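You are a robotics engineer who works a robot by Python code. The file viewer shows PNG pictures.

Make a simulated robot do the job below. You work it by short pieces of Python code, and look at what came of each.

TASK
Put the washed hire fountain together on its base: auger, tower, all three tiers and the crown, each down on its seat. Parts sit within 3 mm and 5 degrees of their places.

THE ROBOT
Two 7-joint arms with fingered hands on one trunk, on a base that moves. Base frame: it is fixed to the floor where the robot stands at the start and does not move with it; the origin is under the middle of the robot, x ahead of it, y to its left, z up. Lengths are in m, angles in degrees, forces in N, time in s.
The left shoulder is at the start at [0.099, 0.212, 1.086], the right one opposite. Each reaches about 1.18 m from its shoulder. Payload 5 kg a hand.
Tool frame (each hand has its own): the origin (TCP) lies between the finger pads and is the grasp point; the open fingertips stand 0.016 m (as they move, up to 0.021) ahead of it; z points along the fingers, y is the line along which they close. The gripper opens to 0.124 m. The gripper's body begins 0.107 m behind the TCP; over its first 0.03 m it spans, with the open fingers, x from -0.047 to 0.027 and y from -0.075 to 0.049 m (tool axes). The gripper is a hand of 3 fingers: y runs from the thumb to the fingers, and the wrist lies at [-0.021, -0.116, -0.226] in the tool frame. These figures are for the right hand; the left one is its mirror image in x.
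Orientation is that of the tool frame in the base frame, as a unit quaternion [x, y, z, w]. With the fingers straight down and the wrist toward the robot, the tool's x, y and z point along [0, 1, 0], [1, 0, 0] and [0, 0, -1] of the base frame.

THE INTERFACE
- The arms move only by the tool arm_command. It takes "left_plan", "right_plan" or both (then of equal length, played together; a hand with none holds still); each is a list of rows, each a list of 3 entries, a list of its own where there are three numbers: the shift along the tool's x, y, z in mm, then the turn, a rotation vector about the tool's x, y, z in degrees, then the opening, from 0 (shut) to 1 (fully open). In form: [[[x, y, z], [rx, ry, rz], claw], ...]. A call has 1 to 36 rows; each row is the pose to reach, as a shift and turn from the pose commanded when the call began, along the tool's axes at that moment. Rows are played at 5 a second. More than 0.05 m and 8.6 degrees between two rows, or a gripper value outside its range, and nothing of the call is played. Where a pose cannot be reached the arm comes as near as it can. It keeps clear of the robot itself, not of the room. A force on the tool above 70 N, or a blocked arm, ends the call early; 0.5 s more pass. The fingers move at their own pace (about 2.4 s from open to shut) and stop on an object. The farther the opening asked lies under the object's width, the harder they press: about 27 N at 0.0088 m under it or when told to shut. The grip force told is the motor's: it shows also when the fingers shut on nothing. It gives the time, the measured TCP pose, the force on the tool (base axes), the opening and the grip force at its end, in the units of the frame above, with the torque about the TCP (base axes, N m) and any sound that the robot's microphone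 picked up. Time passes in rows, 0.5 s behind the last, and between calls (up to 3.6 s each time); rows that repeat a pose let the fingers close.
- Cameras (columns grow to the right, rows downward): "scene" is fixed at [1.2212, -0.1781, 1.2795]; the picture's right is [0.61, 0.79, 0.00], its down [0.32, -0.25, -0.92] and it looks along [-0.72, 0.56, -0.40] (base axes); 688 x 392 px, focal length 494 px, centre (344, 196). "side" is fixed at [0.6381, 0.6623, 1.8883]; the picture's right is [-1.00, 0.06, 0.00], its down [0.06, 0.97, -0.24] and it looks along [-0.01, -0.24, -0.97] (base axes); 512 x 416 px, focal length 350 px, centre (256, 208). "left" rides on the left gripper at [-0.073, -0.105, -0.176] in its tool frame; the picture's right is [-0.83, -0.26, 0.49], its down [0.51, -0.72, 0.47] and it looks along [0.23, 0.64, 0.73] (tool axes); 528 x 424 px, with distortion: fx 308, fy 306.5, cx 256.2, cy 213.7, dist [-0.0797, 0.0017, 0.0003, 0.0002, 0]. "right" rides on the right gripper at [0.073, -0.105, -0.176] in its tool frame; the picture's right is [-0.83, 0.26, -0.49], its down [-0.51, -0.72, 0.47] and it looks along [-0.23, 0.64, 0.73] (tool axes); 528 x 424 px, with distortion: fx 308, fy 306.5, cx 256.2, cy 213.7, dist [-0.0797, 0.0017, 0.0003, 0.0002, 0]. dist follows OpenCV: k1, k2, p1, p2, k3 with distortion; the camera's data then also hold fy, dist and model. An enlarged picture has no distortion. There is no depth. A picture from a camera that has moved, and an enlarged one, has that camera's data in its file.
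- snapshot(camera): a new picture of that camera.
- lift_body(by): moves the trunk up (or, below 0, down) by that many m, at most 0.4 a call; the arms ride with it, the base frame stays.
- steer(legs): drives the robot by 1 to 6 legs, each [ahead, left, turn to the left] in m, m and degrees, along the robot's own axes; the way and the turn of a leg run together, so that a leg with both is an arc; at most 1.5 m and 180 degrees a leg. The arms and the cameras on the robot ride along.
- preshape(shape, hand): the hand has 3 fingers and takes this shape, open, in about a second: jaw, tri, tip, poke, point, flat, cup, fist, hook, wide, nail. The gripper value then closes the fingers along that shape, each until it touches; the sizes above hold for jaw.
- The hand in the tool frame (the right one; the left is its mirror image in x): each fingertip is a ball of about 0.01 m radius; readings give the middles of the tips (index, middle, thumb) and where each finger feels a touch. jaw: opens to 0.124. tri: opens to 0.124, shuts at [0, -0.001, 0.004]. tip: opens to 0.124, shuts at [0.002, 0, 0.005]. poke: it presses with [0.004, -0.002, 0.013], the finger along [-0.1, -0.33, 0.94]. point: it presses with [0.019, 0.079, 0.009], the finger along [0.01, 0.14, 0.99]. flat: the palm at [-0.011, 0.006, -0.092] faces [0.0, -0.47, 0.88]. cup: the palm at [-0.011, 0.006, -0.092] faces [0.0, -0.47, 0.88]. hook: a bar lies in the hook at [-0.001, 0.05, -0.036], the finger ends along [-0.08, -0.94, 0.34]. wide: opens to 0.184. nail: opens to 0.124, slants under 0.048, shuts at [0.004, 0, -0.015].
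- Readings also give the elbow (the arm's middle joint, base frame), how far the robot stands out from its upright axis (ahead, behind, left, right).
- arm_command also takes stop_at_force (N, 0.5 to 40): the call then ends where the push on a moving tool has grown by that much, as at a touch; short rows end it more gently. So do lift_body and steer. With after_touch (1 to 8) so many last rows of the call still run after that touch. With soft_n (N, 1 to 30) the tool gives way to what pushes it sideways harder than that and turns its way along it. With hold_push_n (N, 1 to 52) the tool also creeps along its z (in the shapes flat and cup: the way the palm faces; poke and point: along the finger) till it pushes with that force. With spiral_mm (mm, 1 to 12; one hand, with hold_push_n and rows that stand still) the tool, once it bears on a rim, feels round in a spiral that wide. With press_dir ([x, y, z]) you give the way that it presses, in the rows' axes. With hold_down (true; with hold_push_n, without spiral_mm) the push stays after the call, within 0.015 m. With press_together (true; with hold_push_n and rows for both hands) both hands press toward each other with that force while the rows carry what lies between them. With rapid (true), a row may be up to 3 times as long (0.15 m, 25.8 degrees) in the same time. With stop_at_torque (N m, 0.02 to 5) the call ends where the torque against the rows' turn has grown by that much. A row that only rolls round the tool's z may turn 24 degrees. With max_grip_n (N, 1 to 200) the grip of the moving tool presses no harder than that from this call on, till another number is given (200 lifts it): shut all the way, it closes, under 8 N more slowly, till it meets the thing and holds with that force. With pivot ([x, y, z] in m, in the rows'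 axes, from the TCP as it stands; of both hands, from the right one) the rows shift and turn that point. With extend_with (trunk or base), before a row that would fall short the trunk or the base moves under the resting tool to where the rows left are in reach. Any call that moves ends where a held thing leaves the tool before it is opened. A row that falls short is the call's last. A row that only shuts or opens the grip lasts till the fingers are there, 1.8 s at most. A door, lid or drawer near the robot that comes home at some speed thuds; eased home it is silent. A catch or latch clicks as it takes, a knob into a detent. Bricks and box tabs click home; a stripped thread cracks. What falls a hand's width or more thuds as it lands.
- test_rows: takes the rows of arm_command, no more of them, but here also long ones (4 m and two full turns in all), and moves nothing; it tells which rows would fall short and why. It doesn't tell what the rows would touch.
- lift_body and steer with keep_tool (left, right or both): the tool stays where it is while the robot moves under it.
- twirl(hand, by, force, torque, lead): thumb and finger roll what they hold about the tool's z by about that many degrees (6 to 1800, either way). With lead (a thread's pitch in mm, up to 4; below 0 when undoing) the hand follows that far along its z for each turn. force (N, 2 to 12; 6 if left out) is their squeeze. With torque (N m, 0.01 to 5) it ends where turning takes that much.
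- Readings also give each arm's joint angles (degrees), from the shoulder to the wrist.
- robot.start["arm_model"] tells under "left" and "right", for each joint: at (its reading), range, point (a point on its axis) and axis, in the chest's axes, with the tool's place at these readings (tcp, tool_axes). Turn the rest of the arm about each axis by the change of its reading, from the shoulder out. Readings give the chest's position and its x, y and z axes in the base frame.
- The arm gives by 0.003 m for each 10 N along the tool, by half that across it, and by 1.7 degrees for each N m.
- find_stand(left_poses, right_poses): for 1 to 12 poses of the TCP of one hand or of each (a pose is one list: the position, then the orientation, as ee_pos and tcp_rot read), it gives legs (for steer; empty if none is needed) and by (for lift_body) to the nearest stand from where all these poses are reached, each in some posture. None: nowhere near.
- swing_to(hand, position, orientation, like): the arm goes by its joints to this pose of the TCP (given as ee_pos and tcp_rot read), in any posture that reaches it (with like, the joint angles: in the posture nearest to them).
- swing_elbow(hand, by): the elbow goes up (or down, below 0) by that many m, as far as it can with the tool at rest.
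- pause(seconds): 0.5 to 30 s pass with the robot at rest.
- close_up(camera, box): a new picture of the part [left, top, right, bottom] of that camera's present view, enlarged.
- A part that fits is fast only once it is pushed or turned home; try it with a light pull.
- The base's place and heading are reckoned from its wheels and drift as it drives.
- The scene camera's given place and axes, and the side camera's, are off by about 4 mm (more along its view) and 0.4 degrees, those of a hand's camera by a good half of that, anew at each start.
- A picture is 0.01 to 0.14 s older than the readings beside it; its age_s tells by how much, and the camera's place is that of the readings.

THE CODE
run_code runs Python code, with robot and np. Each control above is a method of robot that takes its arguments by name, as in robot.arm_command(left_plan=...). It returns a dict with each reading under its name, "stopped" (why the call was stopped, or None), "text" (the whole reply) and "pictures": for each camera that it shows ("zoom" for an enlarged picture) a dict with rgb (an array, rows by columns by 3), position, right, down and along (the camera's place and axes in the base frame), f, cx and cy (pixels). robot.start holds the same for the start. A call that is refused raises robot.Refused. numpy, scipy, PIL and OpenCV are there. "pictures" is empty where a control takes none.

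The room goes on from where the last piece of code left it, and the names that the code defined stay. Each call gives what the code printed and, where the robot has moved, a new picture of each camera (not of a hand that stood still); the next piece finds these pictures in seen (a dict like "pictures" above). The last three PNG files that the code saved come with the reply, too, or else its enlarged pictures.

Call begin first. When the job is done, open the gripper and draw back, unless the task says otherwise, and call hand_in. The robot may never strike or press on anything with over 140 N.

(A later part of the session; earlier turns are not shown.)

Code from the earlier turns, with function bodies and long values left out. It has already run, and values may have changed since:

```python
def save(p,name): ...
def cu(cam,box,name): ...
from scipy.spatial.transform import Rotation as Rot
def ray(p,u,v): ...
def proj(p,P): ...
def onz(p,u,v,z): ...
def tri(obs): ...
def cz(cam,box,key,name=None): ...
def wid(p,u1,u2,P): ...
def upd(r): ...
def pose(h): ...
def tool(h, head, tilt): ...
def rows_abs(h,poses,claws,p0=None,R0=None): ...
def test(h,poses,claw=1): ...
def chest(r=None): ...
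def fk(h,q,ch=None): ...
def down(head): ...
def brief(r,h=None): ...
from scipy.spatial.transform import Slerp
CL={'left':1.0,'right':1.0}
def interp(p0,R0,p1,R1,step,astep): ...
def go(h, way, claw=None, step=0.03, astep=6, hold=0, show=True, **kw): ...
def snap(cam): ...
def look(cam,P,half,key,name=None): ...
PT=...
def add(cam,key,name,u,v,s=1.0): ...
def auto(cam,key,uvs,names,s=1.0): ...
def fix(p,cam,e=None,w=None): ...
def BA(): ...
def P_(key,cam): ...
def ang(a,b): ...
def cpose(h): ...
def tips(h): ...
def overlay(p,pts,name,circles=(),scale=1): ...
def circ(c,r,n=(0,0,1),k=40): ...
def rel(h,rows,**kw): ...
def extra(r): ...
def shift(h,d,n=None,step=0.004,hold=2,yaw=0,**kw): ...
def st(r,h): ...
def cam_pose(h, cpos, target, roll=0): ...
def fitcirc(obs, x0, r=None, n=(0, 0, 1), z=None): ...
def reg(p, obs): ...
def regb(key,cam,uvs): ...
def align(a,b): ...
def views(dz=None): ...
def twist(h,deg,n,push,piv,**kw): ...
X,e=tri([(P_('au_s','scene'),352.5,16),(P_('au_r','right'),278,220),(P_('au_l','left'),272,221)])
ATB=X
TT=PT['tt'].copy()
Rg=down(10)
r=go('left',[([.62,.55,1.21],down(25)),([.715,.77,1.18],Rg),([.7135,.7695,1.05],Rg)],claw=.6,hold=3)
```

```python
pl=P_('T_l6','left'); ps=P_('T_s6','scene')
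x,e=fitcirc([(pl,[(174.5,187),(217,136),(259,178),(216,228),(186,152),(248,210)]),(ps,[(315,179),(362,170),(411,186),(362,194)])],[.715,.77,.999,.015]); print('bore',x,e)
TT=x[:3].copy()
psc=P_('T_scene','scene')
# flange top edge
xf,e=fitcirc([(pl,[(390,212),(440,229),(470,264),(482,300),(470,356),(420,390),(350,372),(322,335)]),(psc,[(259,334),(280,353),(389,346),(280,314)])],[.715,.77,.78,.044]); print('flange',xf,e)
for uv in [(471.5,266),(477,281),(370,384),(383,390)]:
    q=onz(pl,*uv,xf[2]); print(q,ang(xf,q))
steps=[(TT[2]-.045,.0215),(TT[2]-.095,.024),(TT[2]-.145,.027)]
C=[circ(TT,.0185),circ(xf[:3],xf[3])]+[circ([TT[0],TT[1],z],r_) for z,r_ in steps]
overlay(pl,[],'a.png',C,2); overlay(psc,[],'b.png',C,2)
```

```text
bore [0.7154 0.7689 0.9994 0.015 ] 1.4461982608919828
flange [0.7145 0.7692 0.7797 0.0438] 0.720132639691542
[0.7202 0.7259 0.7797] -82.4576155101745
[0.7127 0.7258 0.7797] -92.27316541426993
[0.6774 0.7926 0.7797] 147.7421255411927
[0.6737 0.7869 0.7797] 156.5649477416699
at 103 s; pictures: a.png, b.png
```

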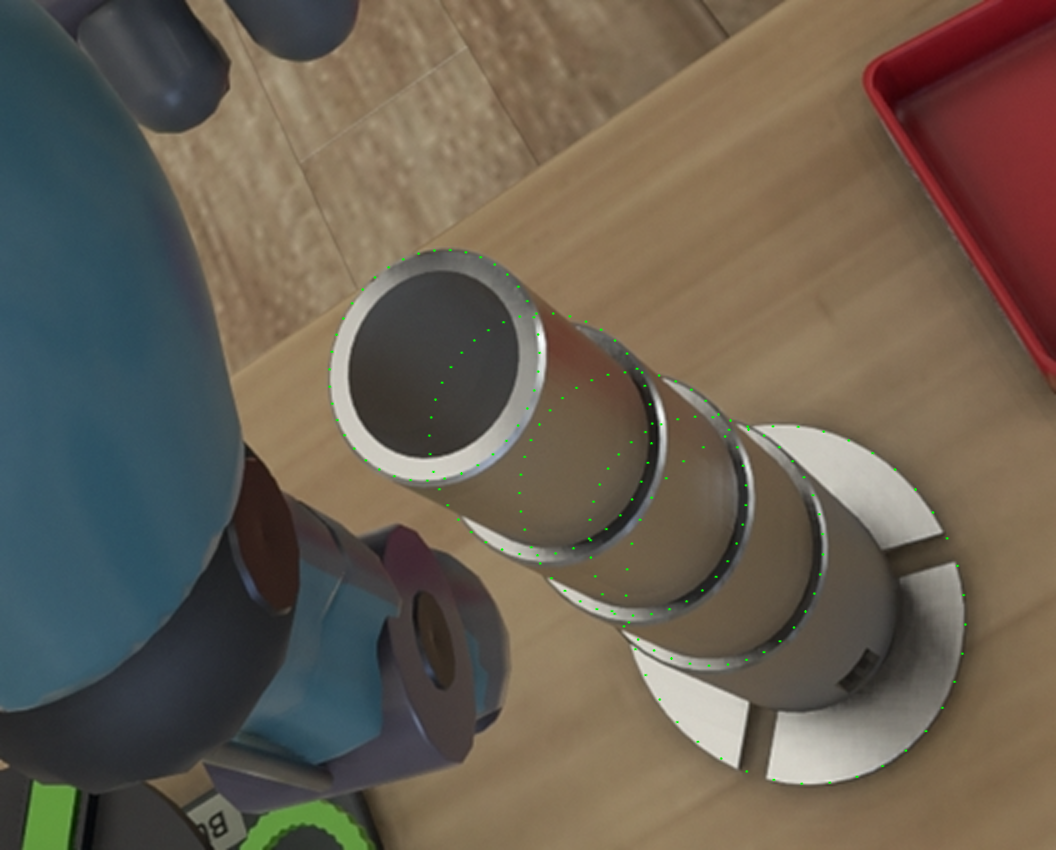

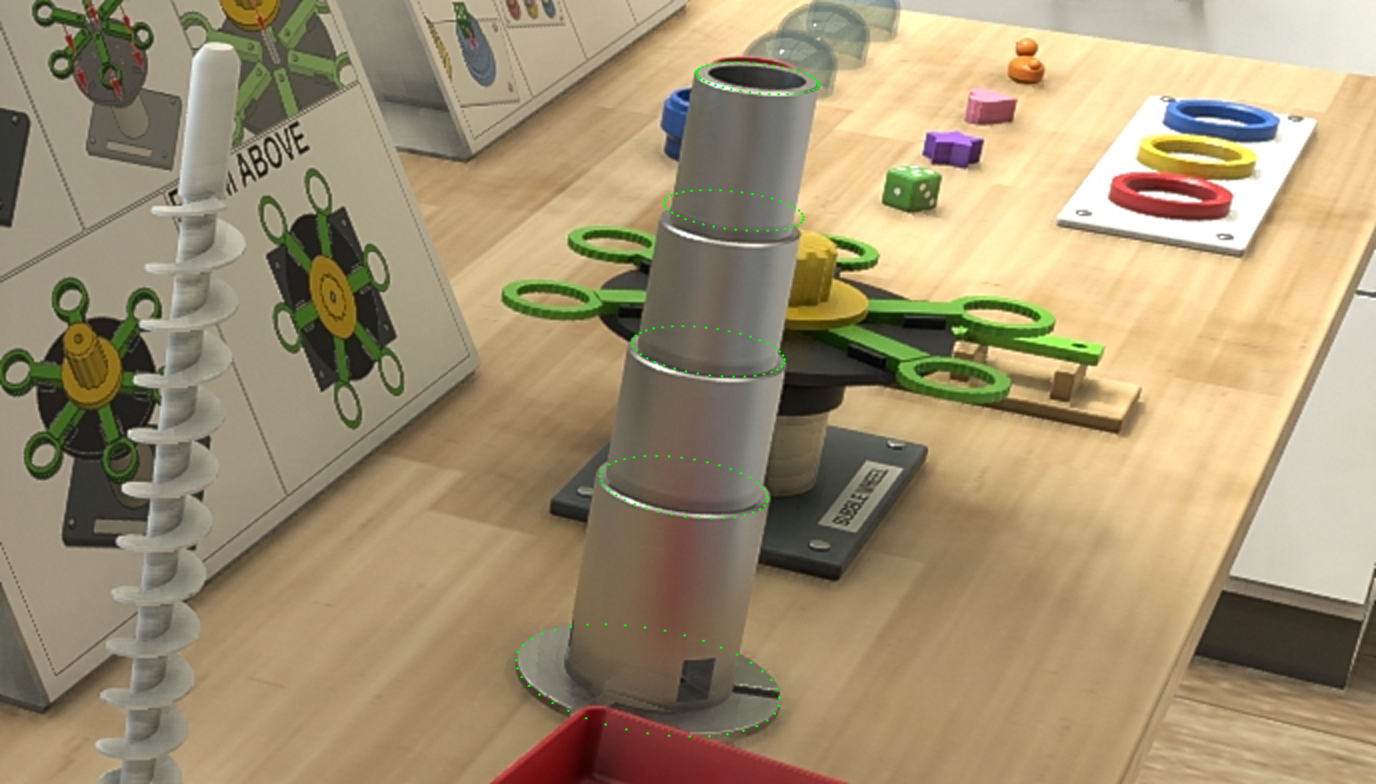

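```python
pg=np.array([.7152,.7692,.981])-Rg.apply([0,.0018,0])
r=go('left',[(pg,Rg)],step=.008,hold=3,stop_at_force=5)
p,R=pose('left'); print('axis in tool',R.inv().apply(TT-p))
d=R.inv().apply(pg-p)*1000; d=[float(v)*.7 for v in d]
r=rel('left',[[d,[0,0,0],c] for c in (.5,.42,.38,.36,.34,.32,.30,.28,.26,.24,.22,.22,.22,.22)],max_grip_n=200); st(r,'left')
look('scene',TT,57,'tmp','b.png')
```

```text
left p [0.7129 0.7701 0.9799] z [-0.002  0.001 -1.   ] yhead 10.0 F [0.8, 0.1, 0.1] T [-0.02, -0.01, 0.0] w 0.0721 g 0.2 
   q [-27.5, 105.9, 25.1, 73.8, 107.9, -31.7, 0.4] elb [0.1945, 0.6679, 1.3583]
axis in tool [-0.0016  0.0023 -0.0196]
left p [0.7139 0.7697 0.9812] z [-0.002  0.001 -1.   ] yhead 10.0 F [0.0, 0.4, 0.4] T [0.01, 0.0, -0.02] w 0.0299 g 7.2 
   q [-27.3, 106.0, 25.1, 73.8, 107.9, -31.8, 0.5] elb [0.191, 0.6641, 1.3597]
['clock: 110.9', 'left_mean force: [-0.02, 0.21, 0.04]', 'left_touch: [[-0.0089, 0.0191, 0.0052], [0.0079, 0.0194, 0.0037], [0.0006, -0.0153, 0.0036]]', 'right_mean force: [0.07, -0.03, -0.05]', "left joints allow a turn about the tool's z of: [70.0, -150.0]"]
[[-0.0128, 0.0249, 0.0053], [0.0124, 0.0264, 0.0039], [-0.0004, -0.0238, 0.0028]]
at 111 s; pictures: scene, left, side, b.png
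```

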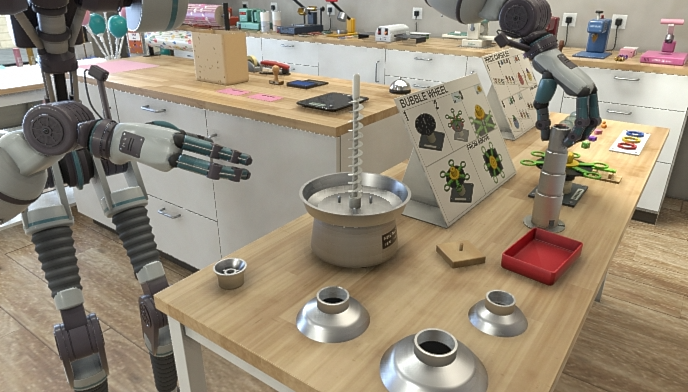

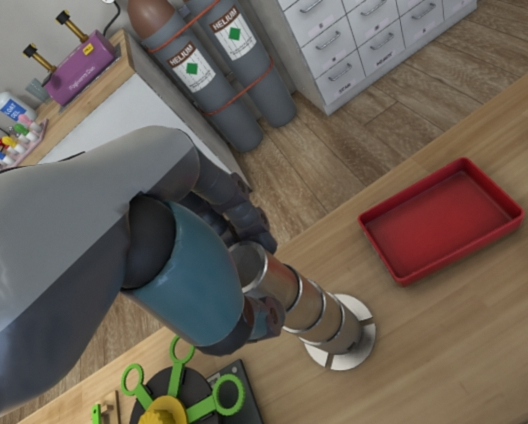

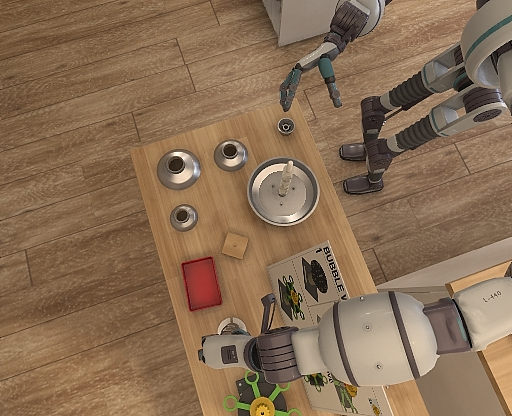

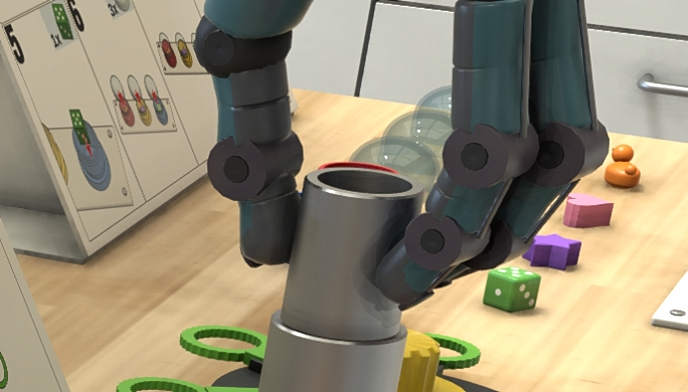

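```python
r=rel('left',[[[0,0,0],[0,0,0],.18]]*5); st(r,'left')
r=shift('left',[0,0,.015],step=.002,hold=5); st(r,'left')
look('scene',TT+[0,0,-.09],120,'tmp','a.png'); look('left',[.715,.77,.84],70,'tmp','b.png')
```

```text
left p [0.7138 0.7697 0.9807] z [-0.002  0.001 -1.   ] yhead 10.0 F [0.1, 0.2, 0.1] T [-0.03, -0.01, 0.01] w 0.0308 g 18.5 
   q [-27.4, 106.0, 25.2, 73.8, 107.9, -31.8, 0.5] elb [0.191, 0.6641, 1.3597]
['clock: 112.0', 'left_mean force: [0.13, 0.71, 0.3]', 'left_touch: [[-0.01, 0.0192, 0.0052], [0.0088, 0.0187, 0.0035], [0.0008, -0.0162, 0.0032]]', 'right_mean force: [-0.14, -0.08, -0.07]', "left joints allow a turn about the tool's z of: [70.0, -150.0]"]
[[-0.0118, 0.0247, 0.0052], [0.0129, 0.0248, 0.0043], [-0.0004, -0.0238, 0.0028]]
left p [0.7132 0.7704 0.9966] z [-0.002  0.001 -1.   ] yhead 10.0 F [0.4, 0.0, -2.9] T [0.03, 0.01, -0.01] w 0.0287 g 19.7 
   q [-25.2, 105.6, 24.9, 74.1, 107.0, -33.6, 0.9] elb [0.1883, 0.6698, 1.3605]
['clock: 114.7', 'left_mean force: [0.0, -0.09, -3.4]', 'left_touch: [[-0.01, 0.019, 0.0053], [0.0082, 0.0187, 0.0043], [0.0013, -0.0164, 0.0033]]', 'right_mean force: [0.01, -0.24, 0.06]', "left joints allow a turn about the tool's z of: [70.0, -150.0]"]
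[[-0.0118, 0.0247, 0.0052], [0.0129, 0.0248, 0.0043], [-0.0004, -0.0238, 0.0028]]
at 115 s; pictures: scene, left, side, a.png, b.png
```

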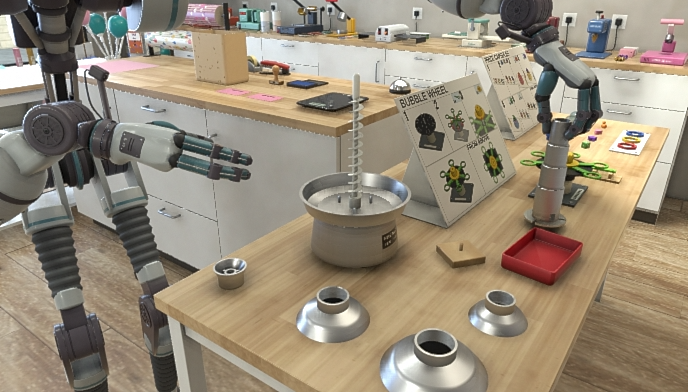

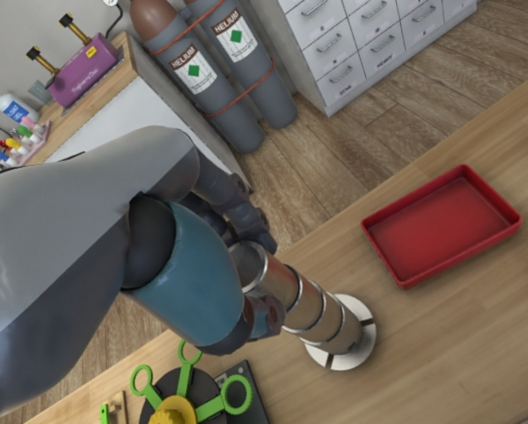

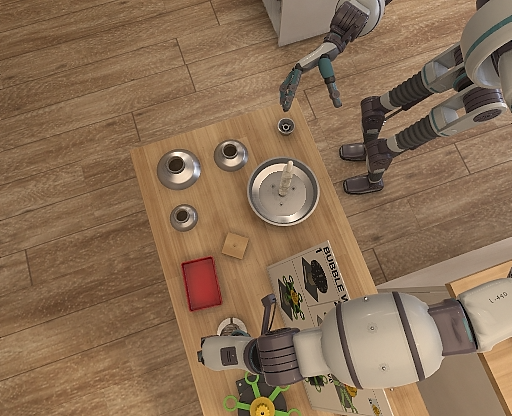

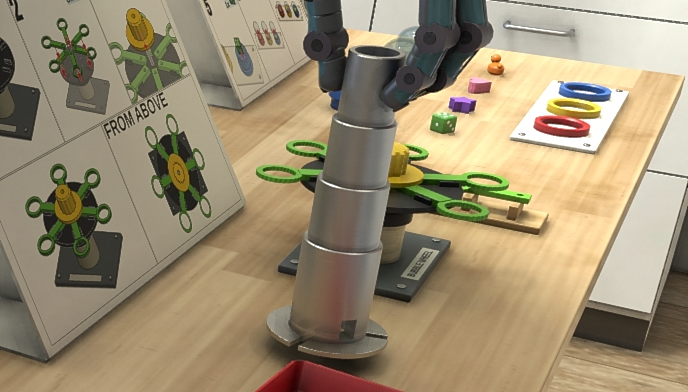

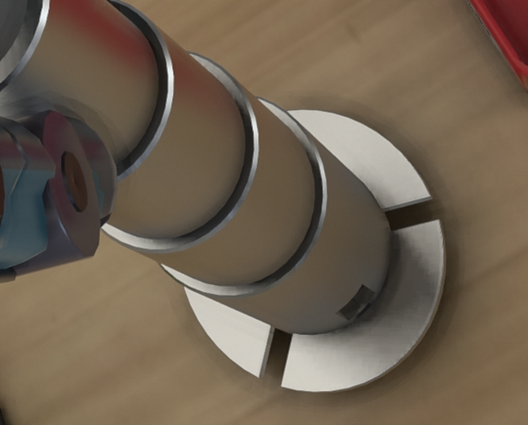

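```python
R1=down(57.5); C0=np.array([.5423,.3706,0])
pa=C0+[0,0,1.362]-R1.apply([0,.0018,0])
way=[([.7132,.7704,1.15],Rg),([.69,.70,1.362],Rg),(pa,R1)]
print(test('left',way+[(pa-[0,0,.29],R1)],.18))
r=go('left',way,step=.018,astep=3,hold=4); st(r,'left')
look('scene',ATB+[0,0,.03],70,'t_s','a.png'); look('right',ATB+[0,0,.03],70,'t_r','b.png'); look('left',pa-[0,0,.17],70,'t_l','c.png')
```

```text
every row is in reach
left fingertips at the last pose, as now bent (base frame): [[0.566, 0.383, 1.07], [0.544, 0.396, 1.07], [0.529, 0.348, 1.072]]
left p [0.5417 0.3674 1.3615] z [ 0.005  0.003 -1.   ] yhead 57.5 F [0.3, 0.0, -3.7] T [0.01, 0.03, 0.0] w 0.0288 g 19.8 
   q [18.7, 132.3, 27.0, 122.6, 99.3, -89.3, 101.7] elb [0.1134, 0.5529, 1.6214]
left p [0.5417 0.3674 1.3615] z [ 0.005  0.003 -1.   ] yhead 57.5 F [0.3, 0.0, -3.7] T [0.01, 0.03, 0.0] w 0.0288 g 19.8 
   q [18.7, 132.3, 27.0, 122.6, 99.3, -89.3, 101.7] elb [0.1134, 0.5529, 1.6214]
['clock: 125.5', 'left_mean force: [-0.33, -0.19, -3.25]', 'left_touch: [[-0.0089, 0.0178, 0.0055], [0.0086, 0.0175, 0.0038], [0.0008, -0.0157, 0.0033]]', 'right_mean force: [0.28, -0.12, 0.05]', "left joints allow a turn about the tool's z of: [250.0, -80.0]"]
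[[-0.0125, 0.0234, 0.0043], [0.0125, 0.0247, 0.0038], [-0.0004, -0.0238, 0.0028]]
at 126 s; pictures: scene, left, side, a.png, b.png, c.png
```

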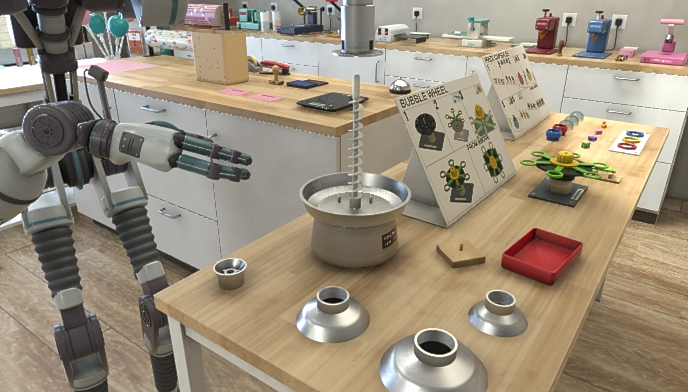

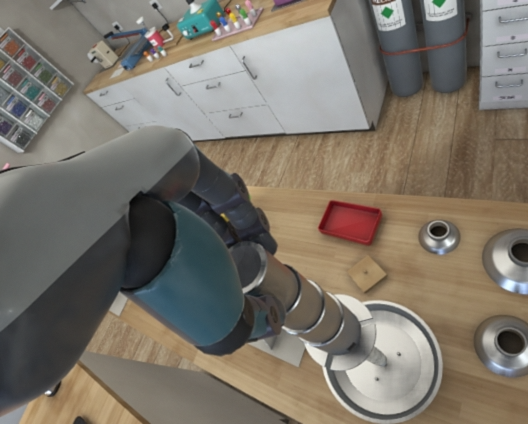

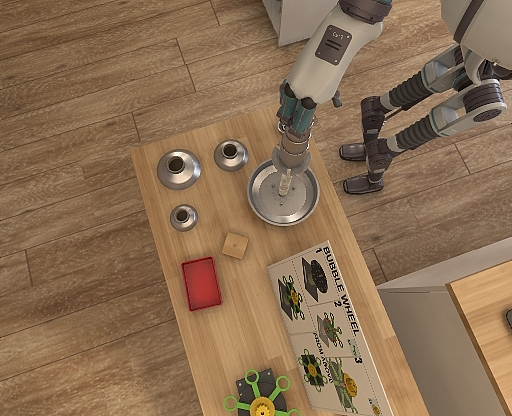

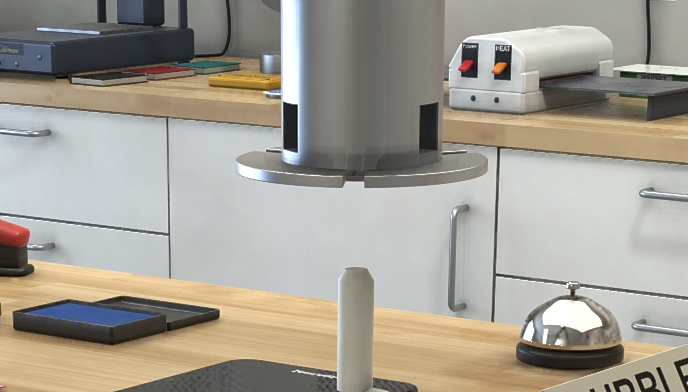

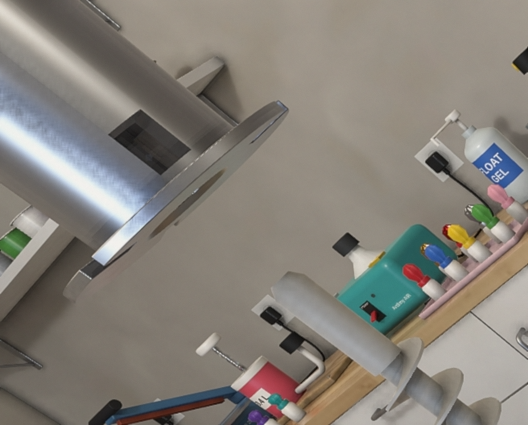

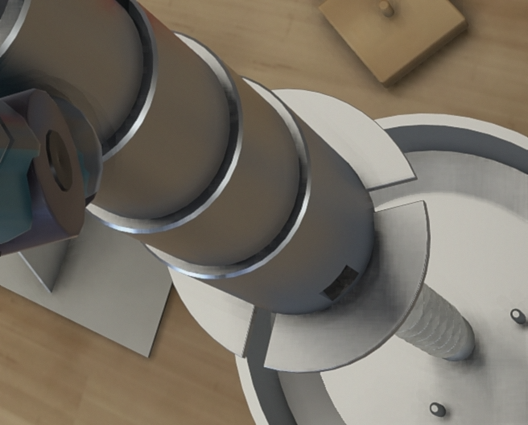

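```python
ps=reg(P_('t_s','scene'),[(ATB,np.array([355.5,268.5]))]); pr=reg(P_('t_r','right'),[(ATB,np.array([281,281]))]); pl=P_('t_l','left')
X,e=tri([(ps,361.5,170.5),(pr,188,203)]); print(X,e,X-ATB)
xf,e=fitcirc([(pl,[(290,90),(345,104),(390,138),(416,178),(425,202),(426,260),(400,322),(340,366),(290,372),(243,356),(200,324),(175,285)]),(ps,[(236,162),(487,161),(300,174.5),(420,174.5)])],[.543,.37,1.16,.044]); print('flange',xf,e)
p,R=pose('left'); g=p+R.apply([0,.001,.004]); print('grip',g,'lean',(xf[:3]-g))
for uv in [(416,178),(425,202),(243,356),(265,366)]:
    q=onz(pl,*uv,xf[2]); print(q,ang(xf,q))
overlay(ps,[X],'a.png',[circ(xf[:3],xf[3])]); overlay(pr,[X],'b.png',[circ(xf[:3],xf[3]),circ(X,.015)])
```

```text
[0.5449 0.371  1.16  ] [0.0004, 0.0004] [0.0022 0.0005 0.0343]
flange [0.5445 0.3708 1.1635 0.0437] 1.4196755789901858
grip [0.5423 0.3683 1.3575] lean [ 0.0022  0.0025 -0.194 ]
[0.5789 0.3438 1.1635] -38.10247106743166
[0.574  0.3381 1.1635] -47.96558643689234
[0.5023 0.3614 1.1635] -167.41270809356823
[0.5042 0.3542 1.1635] -157.60929124747298
at 126 s; pictures: a.png, b.png
```

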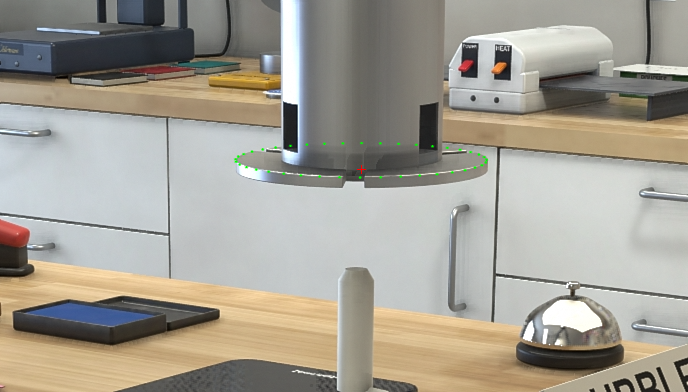

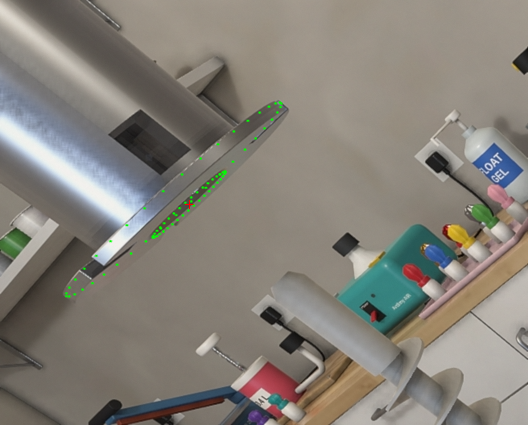

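```python
foot=np.array([.5447,.3709,1.160])
def move_part(h,pt,target,dR,n=4,hold=3,**kw):
    p,R=pose(h); p1=np.array(target)+dR.apply(p-np.array(pt)); R1=dR*R
    s=Slerp([0,1],Rot.concatenate([R,R1]))
    P=[(p+(p1-p)*k/n,s(k/n)) for k in range(1,n+1)]; P+=[P[-1]]*hold
    return rel(h,rows_abs(h,P,[CL[h]]*len(P)),**kw)
dR=Rot.from_euler('z',2.1,degrees=True)*align([.0018,.002,-.194],[0,0,-1])
r=move_part('left',foot,[.5426,.3705,1.135],dR,n=6); st(r,'left')
def tview(z,half=70):
    Pz=np.array([.5425,.3705,z])
    look('scene',Pz,half,'t_s'); look('right',Pz,half,'t_r'); look('left',Pz,half,'t_l')
    out=[]
    for k,c,n in(('t_s','scene','a.png'),('t_r','right','b.png'),('t_l','left','c.png')):
        p=P_(k,c); out.append(p)
        overlay(p,[],n,[circ(Pz+[0,0,.0035],.0438)] if c=='left' else [circ(Pz,.0438)])
    return out
ps,pr,pl=tview(1.135)
```

```text
left p [0.5427 0.3706 1.3383] z [-0.006 -0.007 -1.   ] yhead 59.5 F [-0.3, -0.5, -3.5] T [-0.01, 0.03, -0.01] w 0.0288 g 19.7 
   q [17.4, 132.2, 25.7, 123.9, 98.6, -88.6, 105.0] elb [0.1213, 0.5562, 1.6165]
['clock: 127.4', 'left_mean force: [-0.01, -0.13, -3.47]', 'left_touch: [[-0.0089, 0.0184, 0.0046], [0.0093, 0.0177, 0.0045], [-0.0003, -0.016, 0.0027]]', 'right_mean force: [0.11, 0.01, -0.08]', "left joints allow a turn about the tool's z of: [260.0, -80.0]"]
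[[-0.0125, 0.0234, 0.0043], [0.0125, 0.0247, 0.0038], [-0.0004, -0.0238, 0.0028]]
at 127 s; pictures: scene, left, side, a.png, b.png, c.png
```

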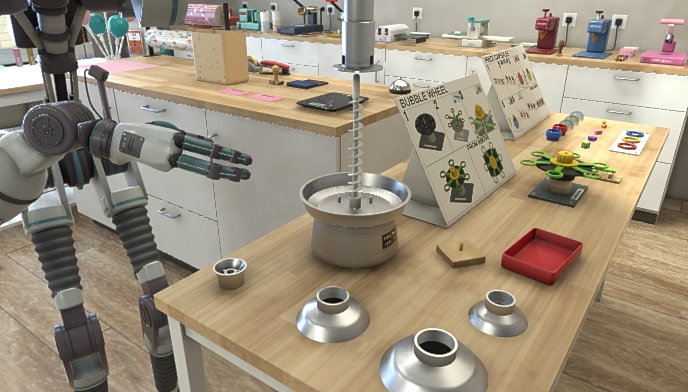

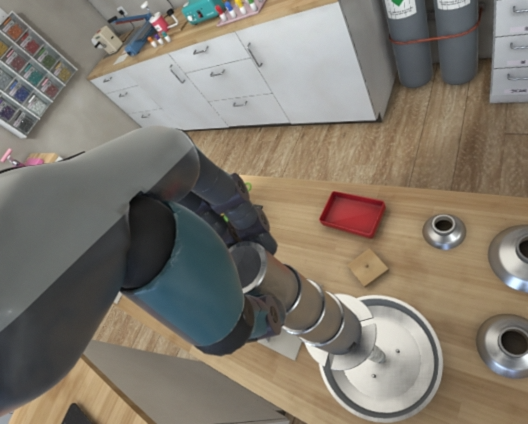

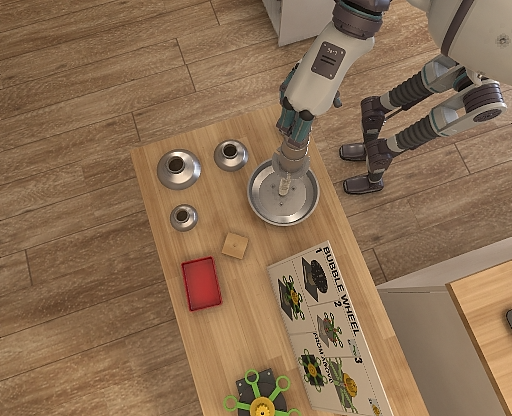

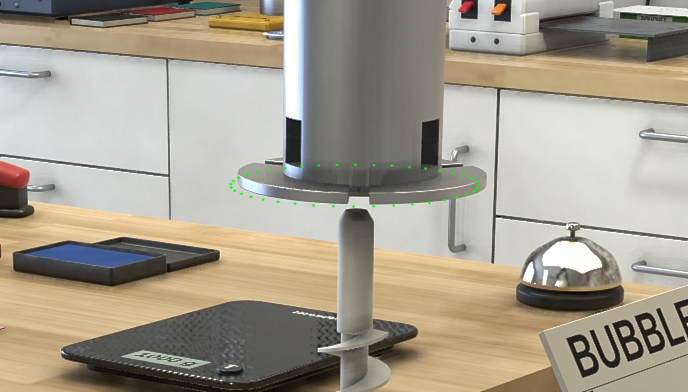

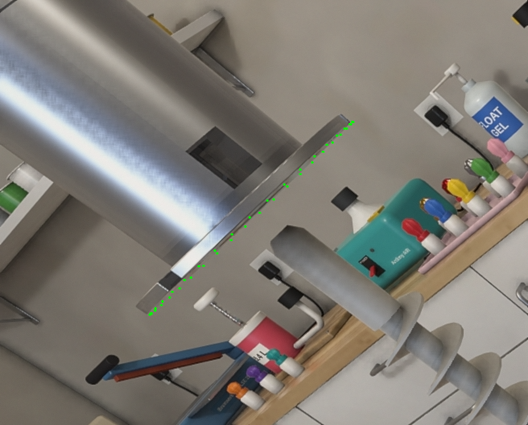

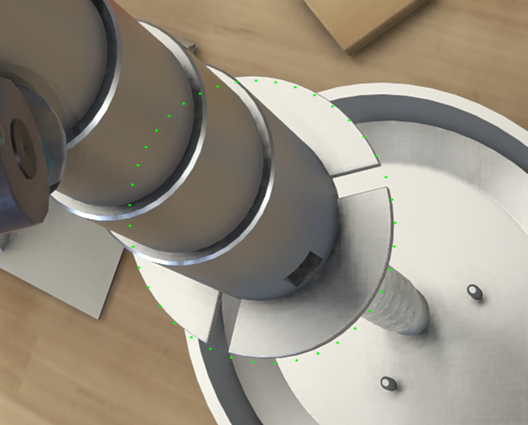

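```python
r=shift('left',[-.0008,-.0022,0],n=1,hold=0)
r=shift('left',[0,0,-.045],step=.004,hold=3,stop_at_force=3); st(r,'left')
ps,pr,pl=tview(r['left_ee_pos'][2]-.2015)
```

```text
left p [0.5404 0.3683 1.2906] z [-0.006 -0.007 -1.   ] yhead 59.5 F [0.4, 0.0, -3.1] T [-0.02, 0.03, 0.02] w 0.0288 g 19.5 
   q [15.3, 131.0, 24.4, 127.5, 95.3, -86.5, 109.3] elb [0.1298, 0.5628, 1.6044]
['clock: 131.1', 'left_mean force: [-0.11, -0.08, -3.09]', 'left_touch: [[-0.0081, 0.0181, 0.0046], [0.0091, 0.018, 0.0046], [0.0003, -0.0151, 0.0034]]', 'right_mean force: [0.23, -0.15, -0.22]', "left joints allow a turn about the tool's z of: [260.0, -80.0]"]
[[-0.0125, 0.0234, 0.0043], [0.0125, 0.0247, 0.0038], [-0.0004, -0.0238, 0.0028]]
at 131 s; pictures: scene, left, side, a.png, b.png, c.png
```

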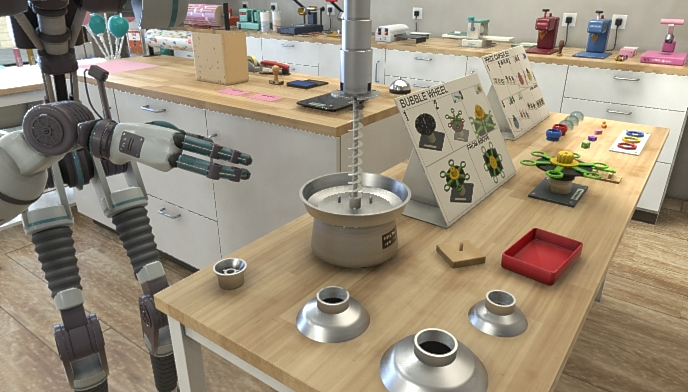

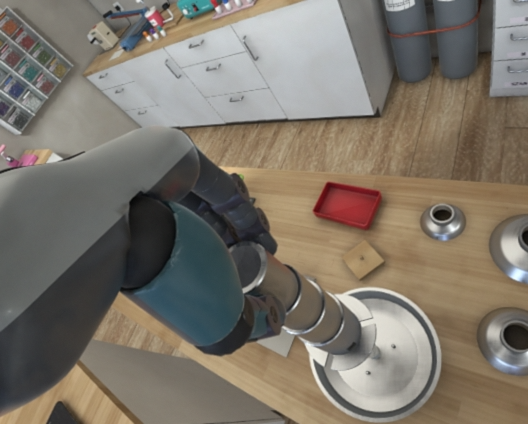

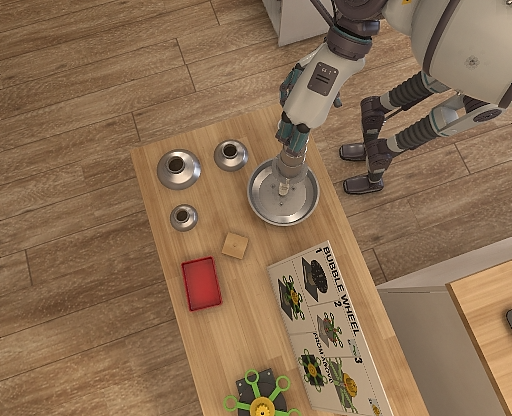

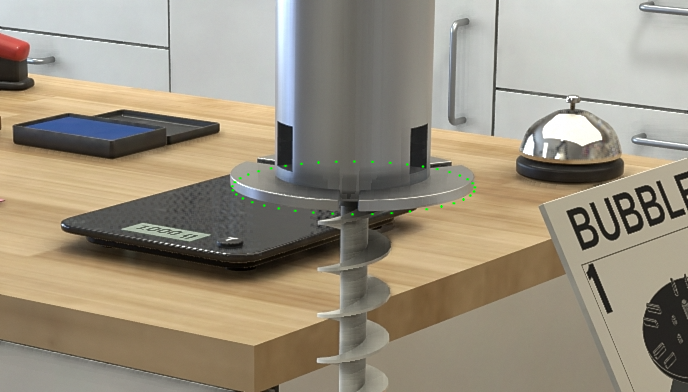

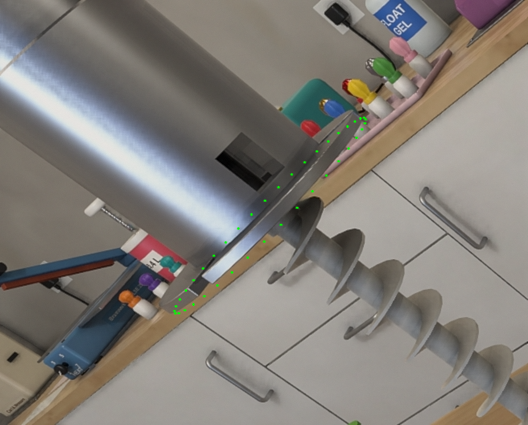

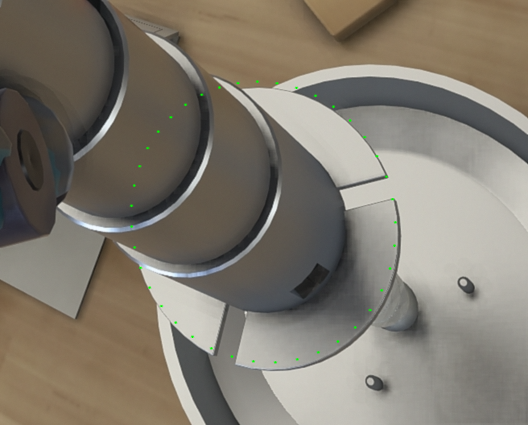

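```python
r=shift('left',[0.0003,0,-.09],step=.003,hold=3,stop_at_force=3); st(r,'left')
ps,pr,pl=tview(r['left_ee_pos'][2]-.2005)
```

```text
left p [0.5398 0.3682 1.2012] z [-0.004 -0.007 -1.   ] yhead 59.5 F [0.2, 0.6, -4.4] T [0.0, -0.01, -0.01] w 0.0289 g 21.7 
   q [9.0, 130.0, 20.8, 133.0, 86.9, -81.5, 118.1] elb [0.1676, 0.5702, 1.586]
['clock: 138.1', 'left_mean force: [0.34, 0.34, -3.71]', 'left_touch: [[-0.0103, 0.0182, 0.0051], [0.0085, 0.0177, 0.004], [0.0002, -0.0158, 0.003]]', 'right_mean force: [0.06, 0.17, -0.47]', "left joints allow a turn about the tool's z of: [270.0, -80.0]"]
[[-0.0125, 0.0234, 0.0043], [0.0125, 0.0247, 0.0038], [-0.0007, -0.024, 0.0032]]
at 138 s; pictures: scene, left, side, a.png, b.png, c.png
```

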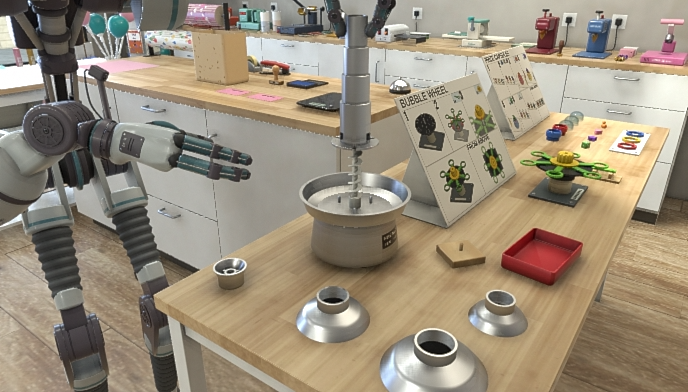

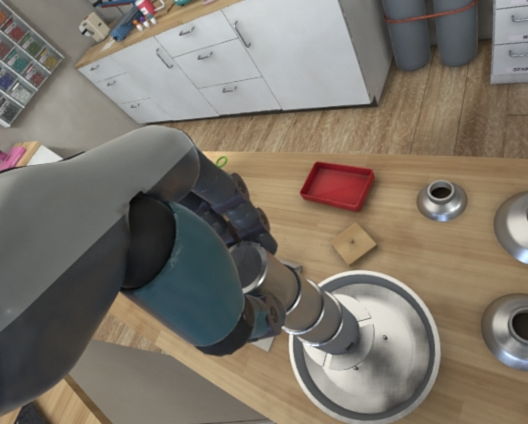

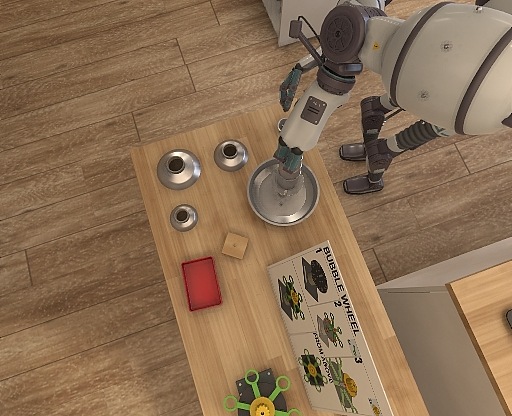

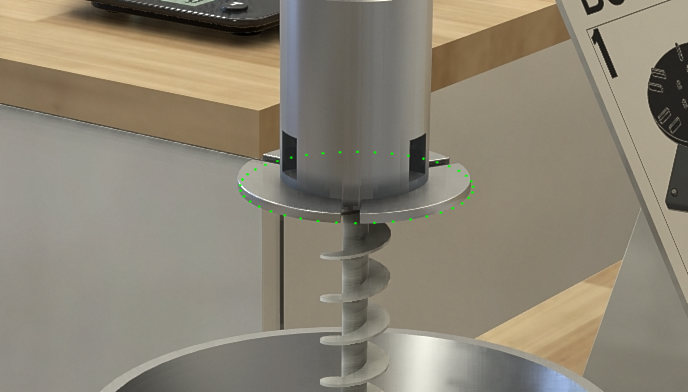

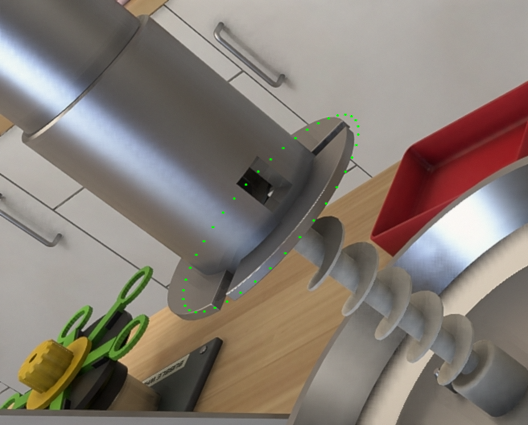

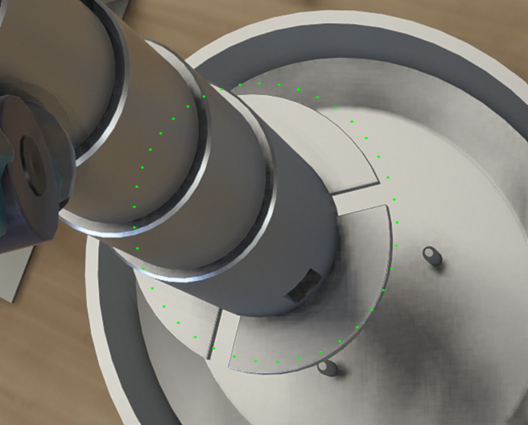

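```python
pl2=regb('t_l','left',[(429,253)])
xf,e=fitcirc([(pl2,[(255,94),(310,107),(355,143),(379,182),(387,206),(388,265),(362,326),(302,369),(255,374),(208,358),(165,326),(138,287)]),(ps,[(238,178),(471,178),(300,208),(400,209)]),(pr,[(168,303),(340,118)])],[.54,.37,1.004,.044],r=.0438); print('flange',xf,e,xf[:3]-C0)
for uv in [(379,182),(387,206),(208,358),(229,368)]:
    q=onz(pl2,*uv,xf[2]); print(q,ang(xf,q))
d=C0-xf[:3]; d[2]=0
r=shift('left',d*.9,n=2,hold=0)
r=shift('left',[0,0,-.075],step=.003,hold=3,stop_at_force=3); st(r,'left')
ps,pr,pl=tview(r['left_ee_pos'][2]-.2005)
```

```text
flange [0.5394 0.371  1.004  0.044 ] 2.469571392433919 [-0.0029  0.0004  1.004 ]
[0.5747 0.3446 1.004 ] -36.789291493814126
[0.5697 0.3389 1.004 ] -46.59548156258229
[0.4977 0.3597 1.004 ] -164.82488770436666
[0.4997 0.3527 1.004 ] -155.34095536742342
left p [0.5443 0.3672 1.1261] z [-0.006 -0.007 -1.   ] yhead 59.5 F [0.2, 0.3, -3.5] T [0.01, -0.02, 0.0] w 0.0294 g 21.1 
   q [0.8, 130.3, 18.8, 135.1, 78.8, -77.6, 125.9] elb [0.2104, 0.5681, 1.5676]
['clock: 144.6', 'left_mean force: [-0.08, 0.24, -3.51]', 'left_touch: [[-0.0094, 0.0196, 0.006], [0.0086, 0.0185, 0.0043], [0.0004, -0.0152, 0.0027]]', 'right_mean force: [-0.07, 0.14, 0.03]', "left joints allow a turn about the tool's z of: [280.0, -70.0]"]
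[[-0.0125, 0.0234, 0.0043], [0.0125, 0.0247, 0.0038], [0.0003, -0.0238, 0.0029]]
at 145 s; pictures: scene, left, side, a.png, b.png, c.png
```

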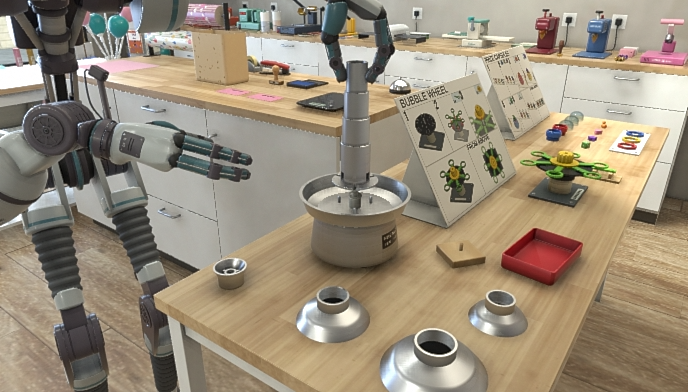

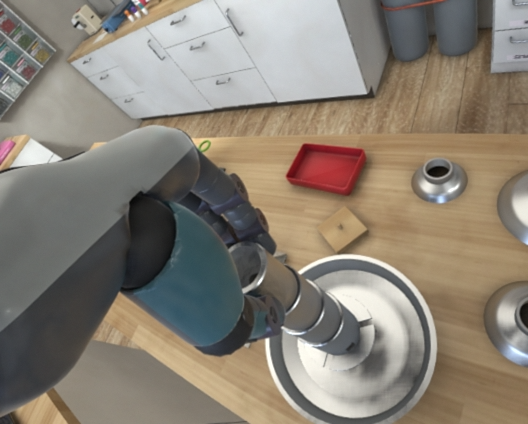

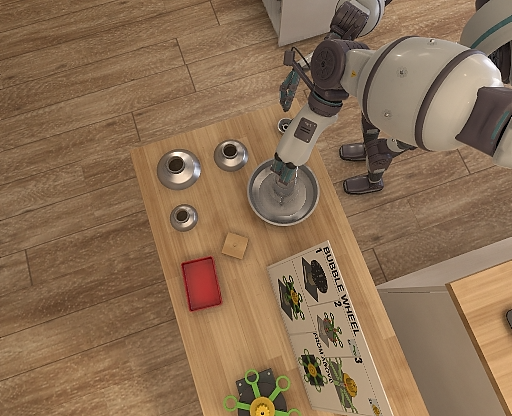

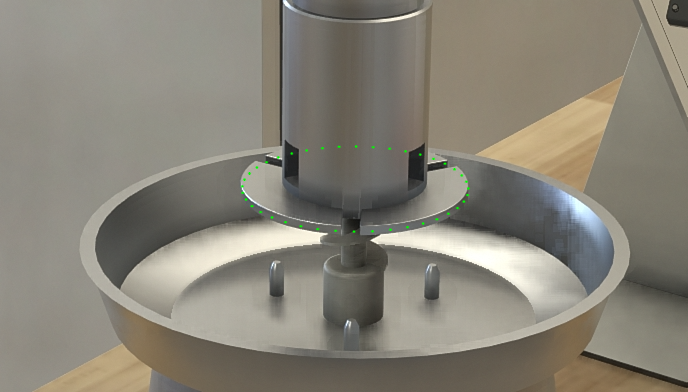

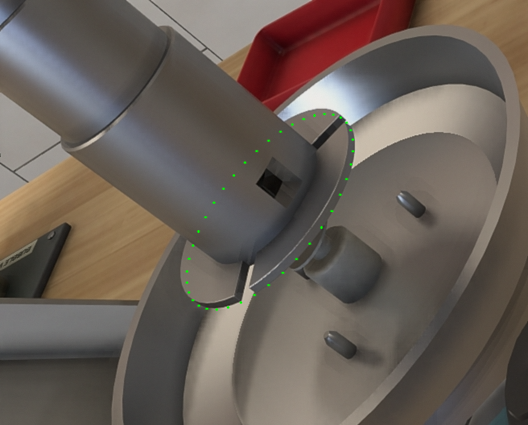

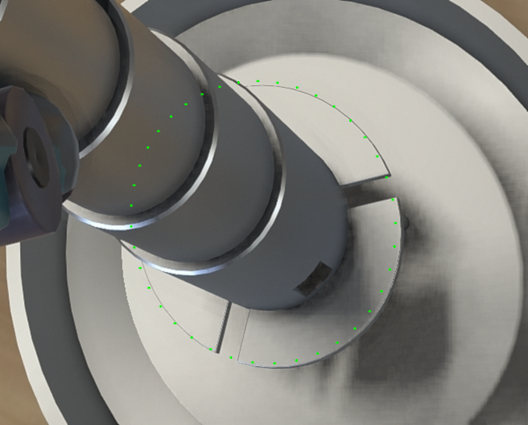

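```python
r=shift('left',[0,0,-.036],step=.003,hold=3,yaw=.7,stop_at_force=3); st(r,'left')
ps,pr,pl=tview(r['left_ee_pos'][2]-.2005,50)
```

```text
left p [0.5435 0.3686 1.0906] z [-0.006 -0.007 -1.   ] yhead 60.1 F [-0.1, 0.5, -3.8] T [0.01, 0.0, 0.0] w 0.0294 g 21.6 
   q [-3.5, 130.5, 18.1, 135.6, 74.7, -76.3, 130.0] elb [0.2313, 0.5677, 1.555]
['clock: 147.8', 'left_mean force: [0.0, 0.04, -3.39]', 'left_touch: [[-0.0083, 0.0189, 0.005], [0.0087, 0.0197, 0.0032], [0.0009, -0.0157, 0.0033]]', 'right_mean force: [-0.02, 0.37, -0.12]', "left joints allow a turn about the tool's z of: [280.0, -70.0]"]
[[-0.0125, 0.0234, 0.0043], [0.0125, 0.0247, 0.0038], [0.0003, -0.0238, 0.0029]]
at 148 s; pictures: scene, left, side, a.png, b.png, c.png
```

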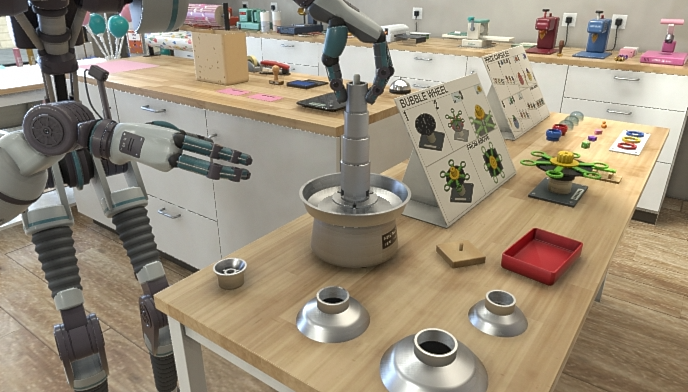

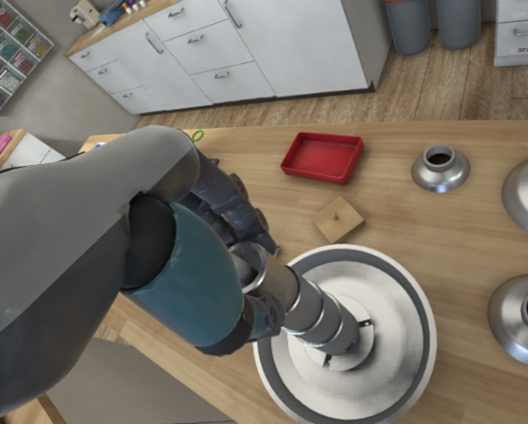

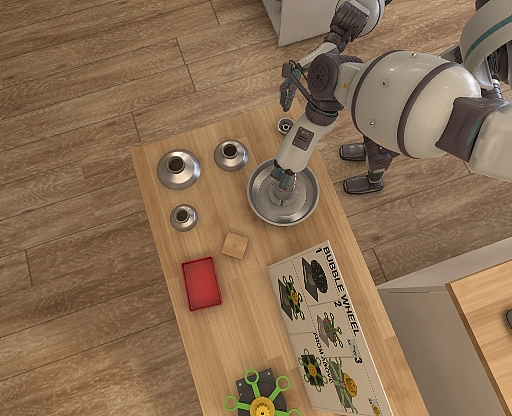

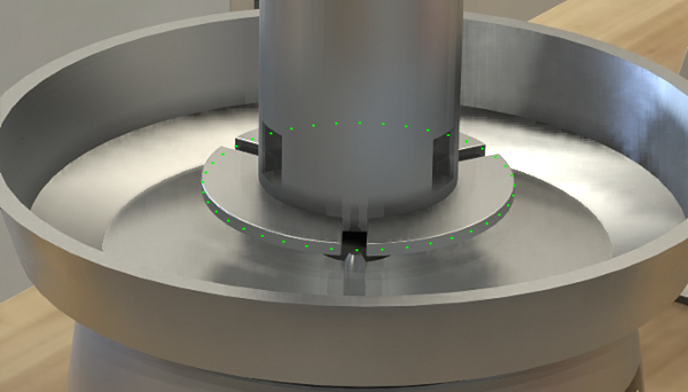

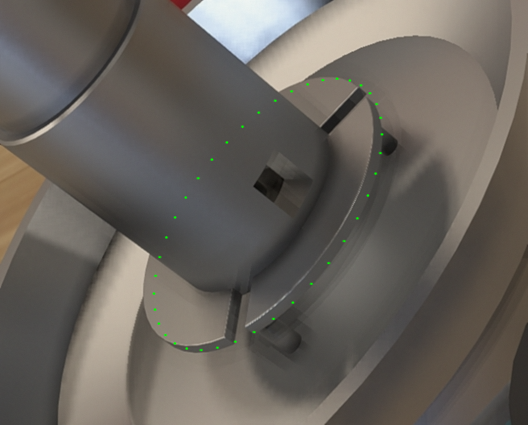

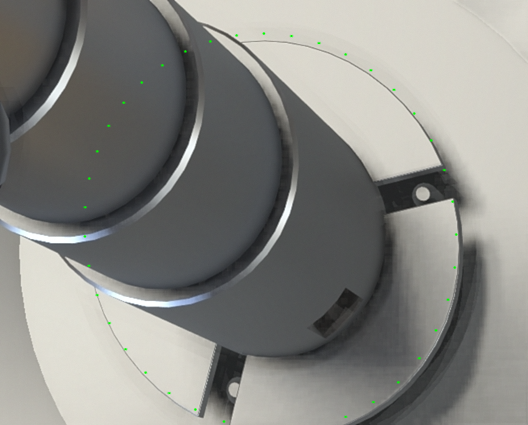

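```python
r=shift('left',[0.0004,-.0003,-.022],step=.001,hold=0,stop_at_force=6); st(r,'left')
ps,pr,pl=tview(.8725,50)
```

```text
left p [0.5425 0.3676 1.0744] z [-0.005 -0.005 -1.   ] yhead 60.1 F [0.2, 1.0, -0.7] T [0.02, -0.02, 0.06] w 0.0295 g 21.9 
   q [-5.7, 130.7, 18.0, 135.8, 72.8, -75.8, 132.0] elb [0.243, 0.567, 1.5525]
STOPPED stopped in row 22 (left hand): the force on the tool changed by as much as was asked; the commanded pose now lies on the row's line, as far along as the tool got
['clock: 152.8', 'left_touch: [[-0.01, 0.0182, 0.0047], [0.0074, 0.0187, 0.0044], [0.0008, -0.016, 0.0029]]', "left joints allow a turn about the tool's z of: [80.0, -60.0]", "stopped in row 22 (left hand): the force on the tool changed by as much as was asked; the commanded pose now lies on the row's line, as far along as the tool got"]
[[-0.0135, 0.0239, 0.0054], [0.0116, 0.0237, 0.0042], [0.0003, -0.0238, 0.0029]]
at 153 s; pictures: scene, left, side, a.png, b.png, c.png
```

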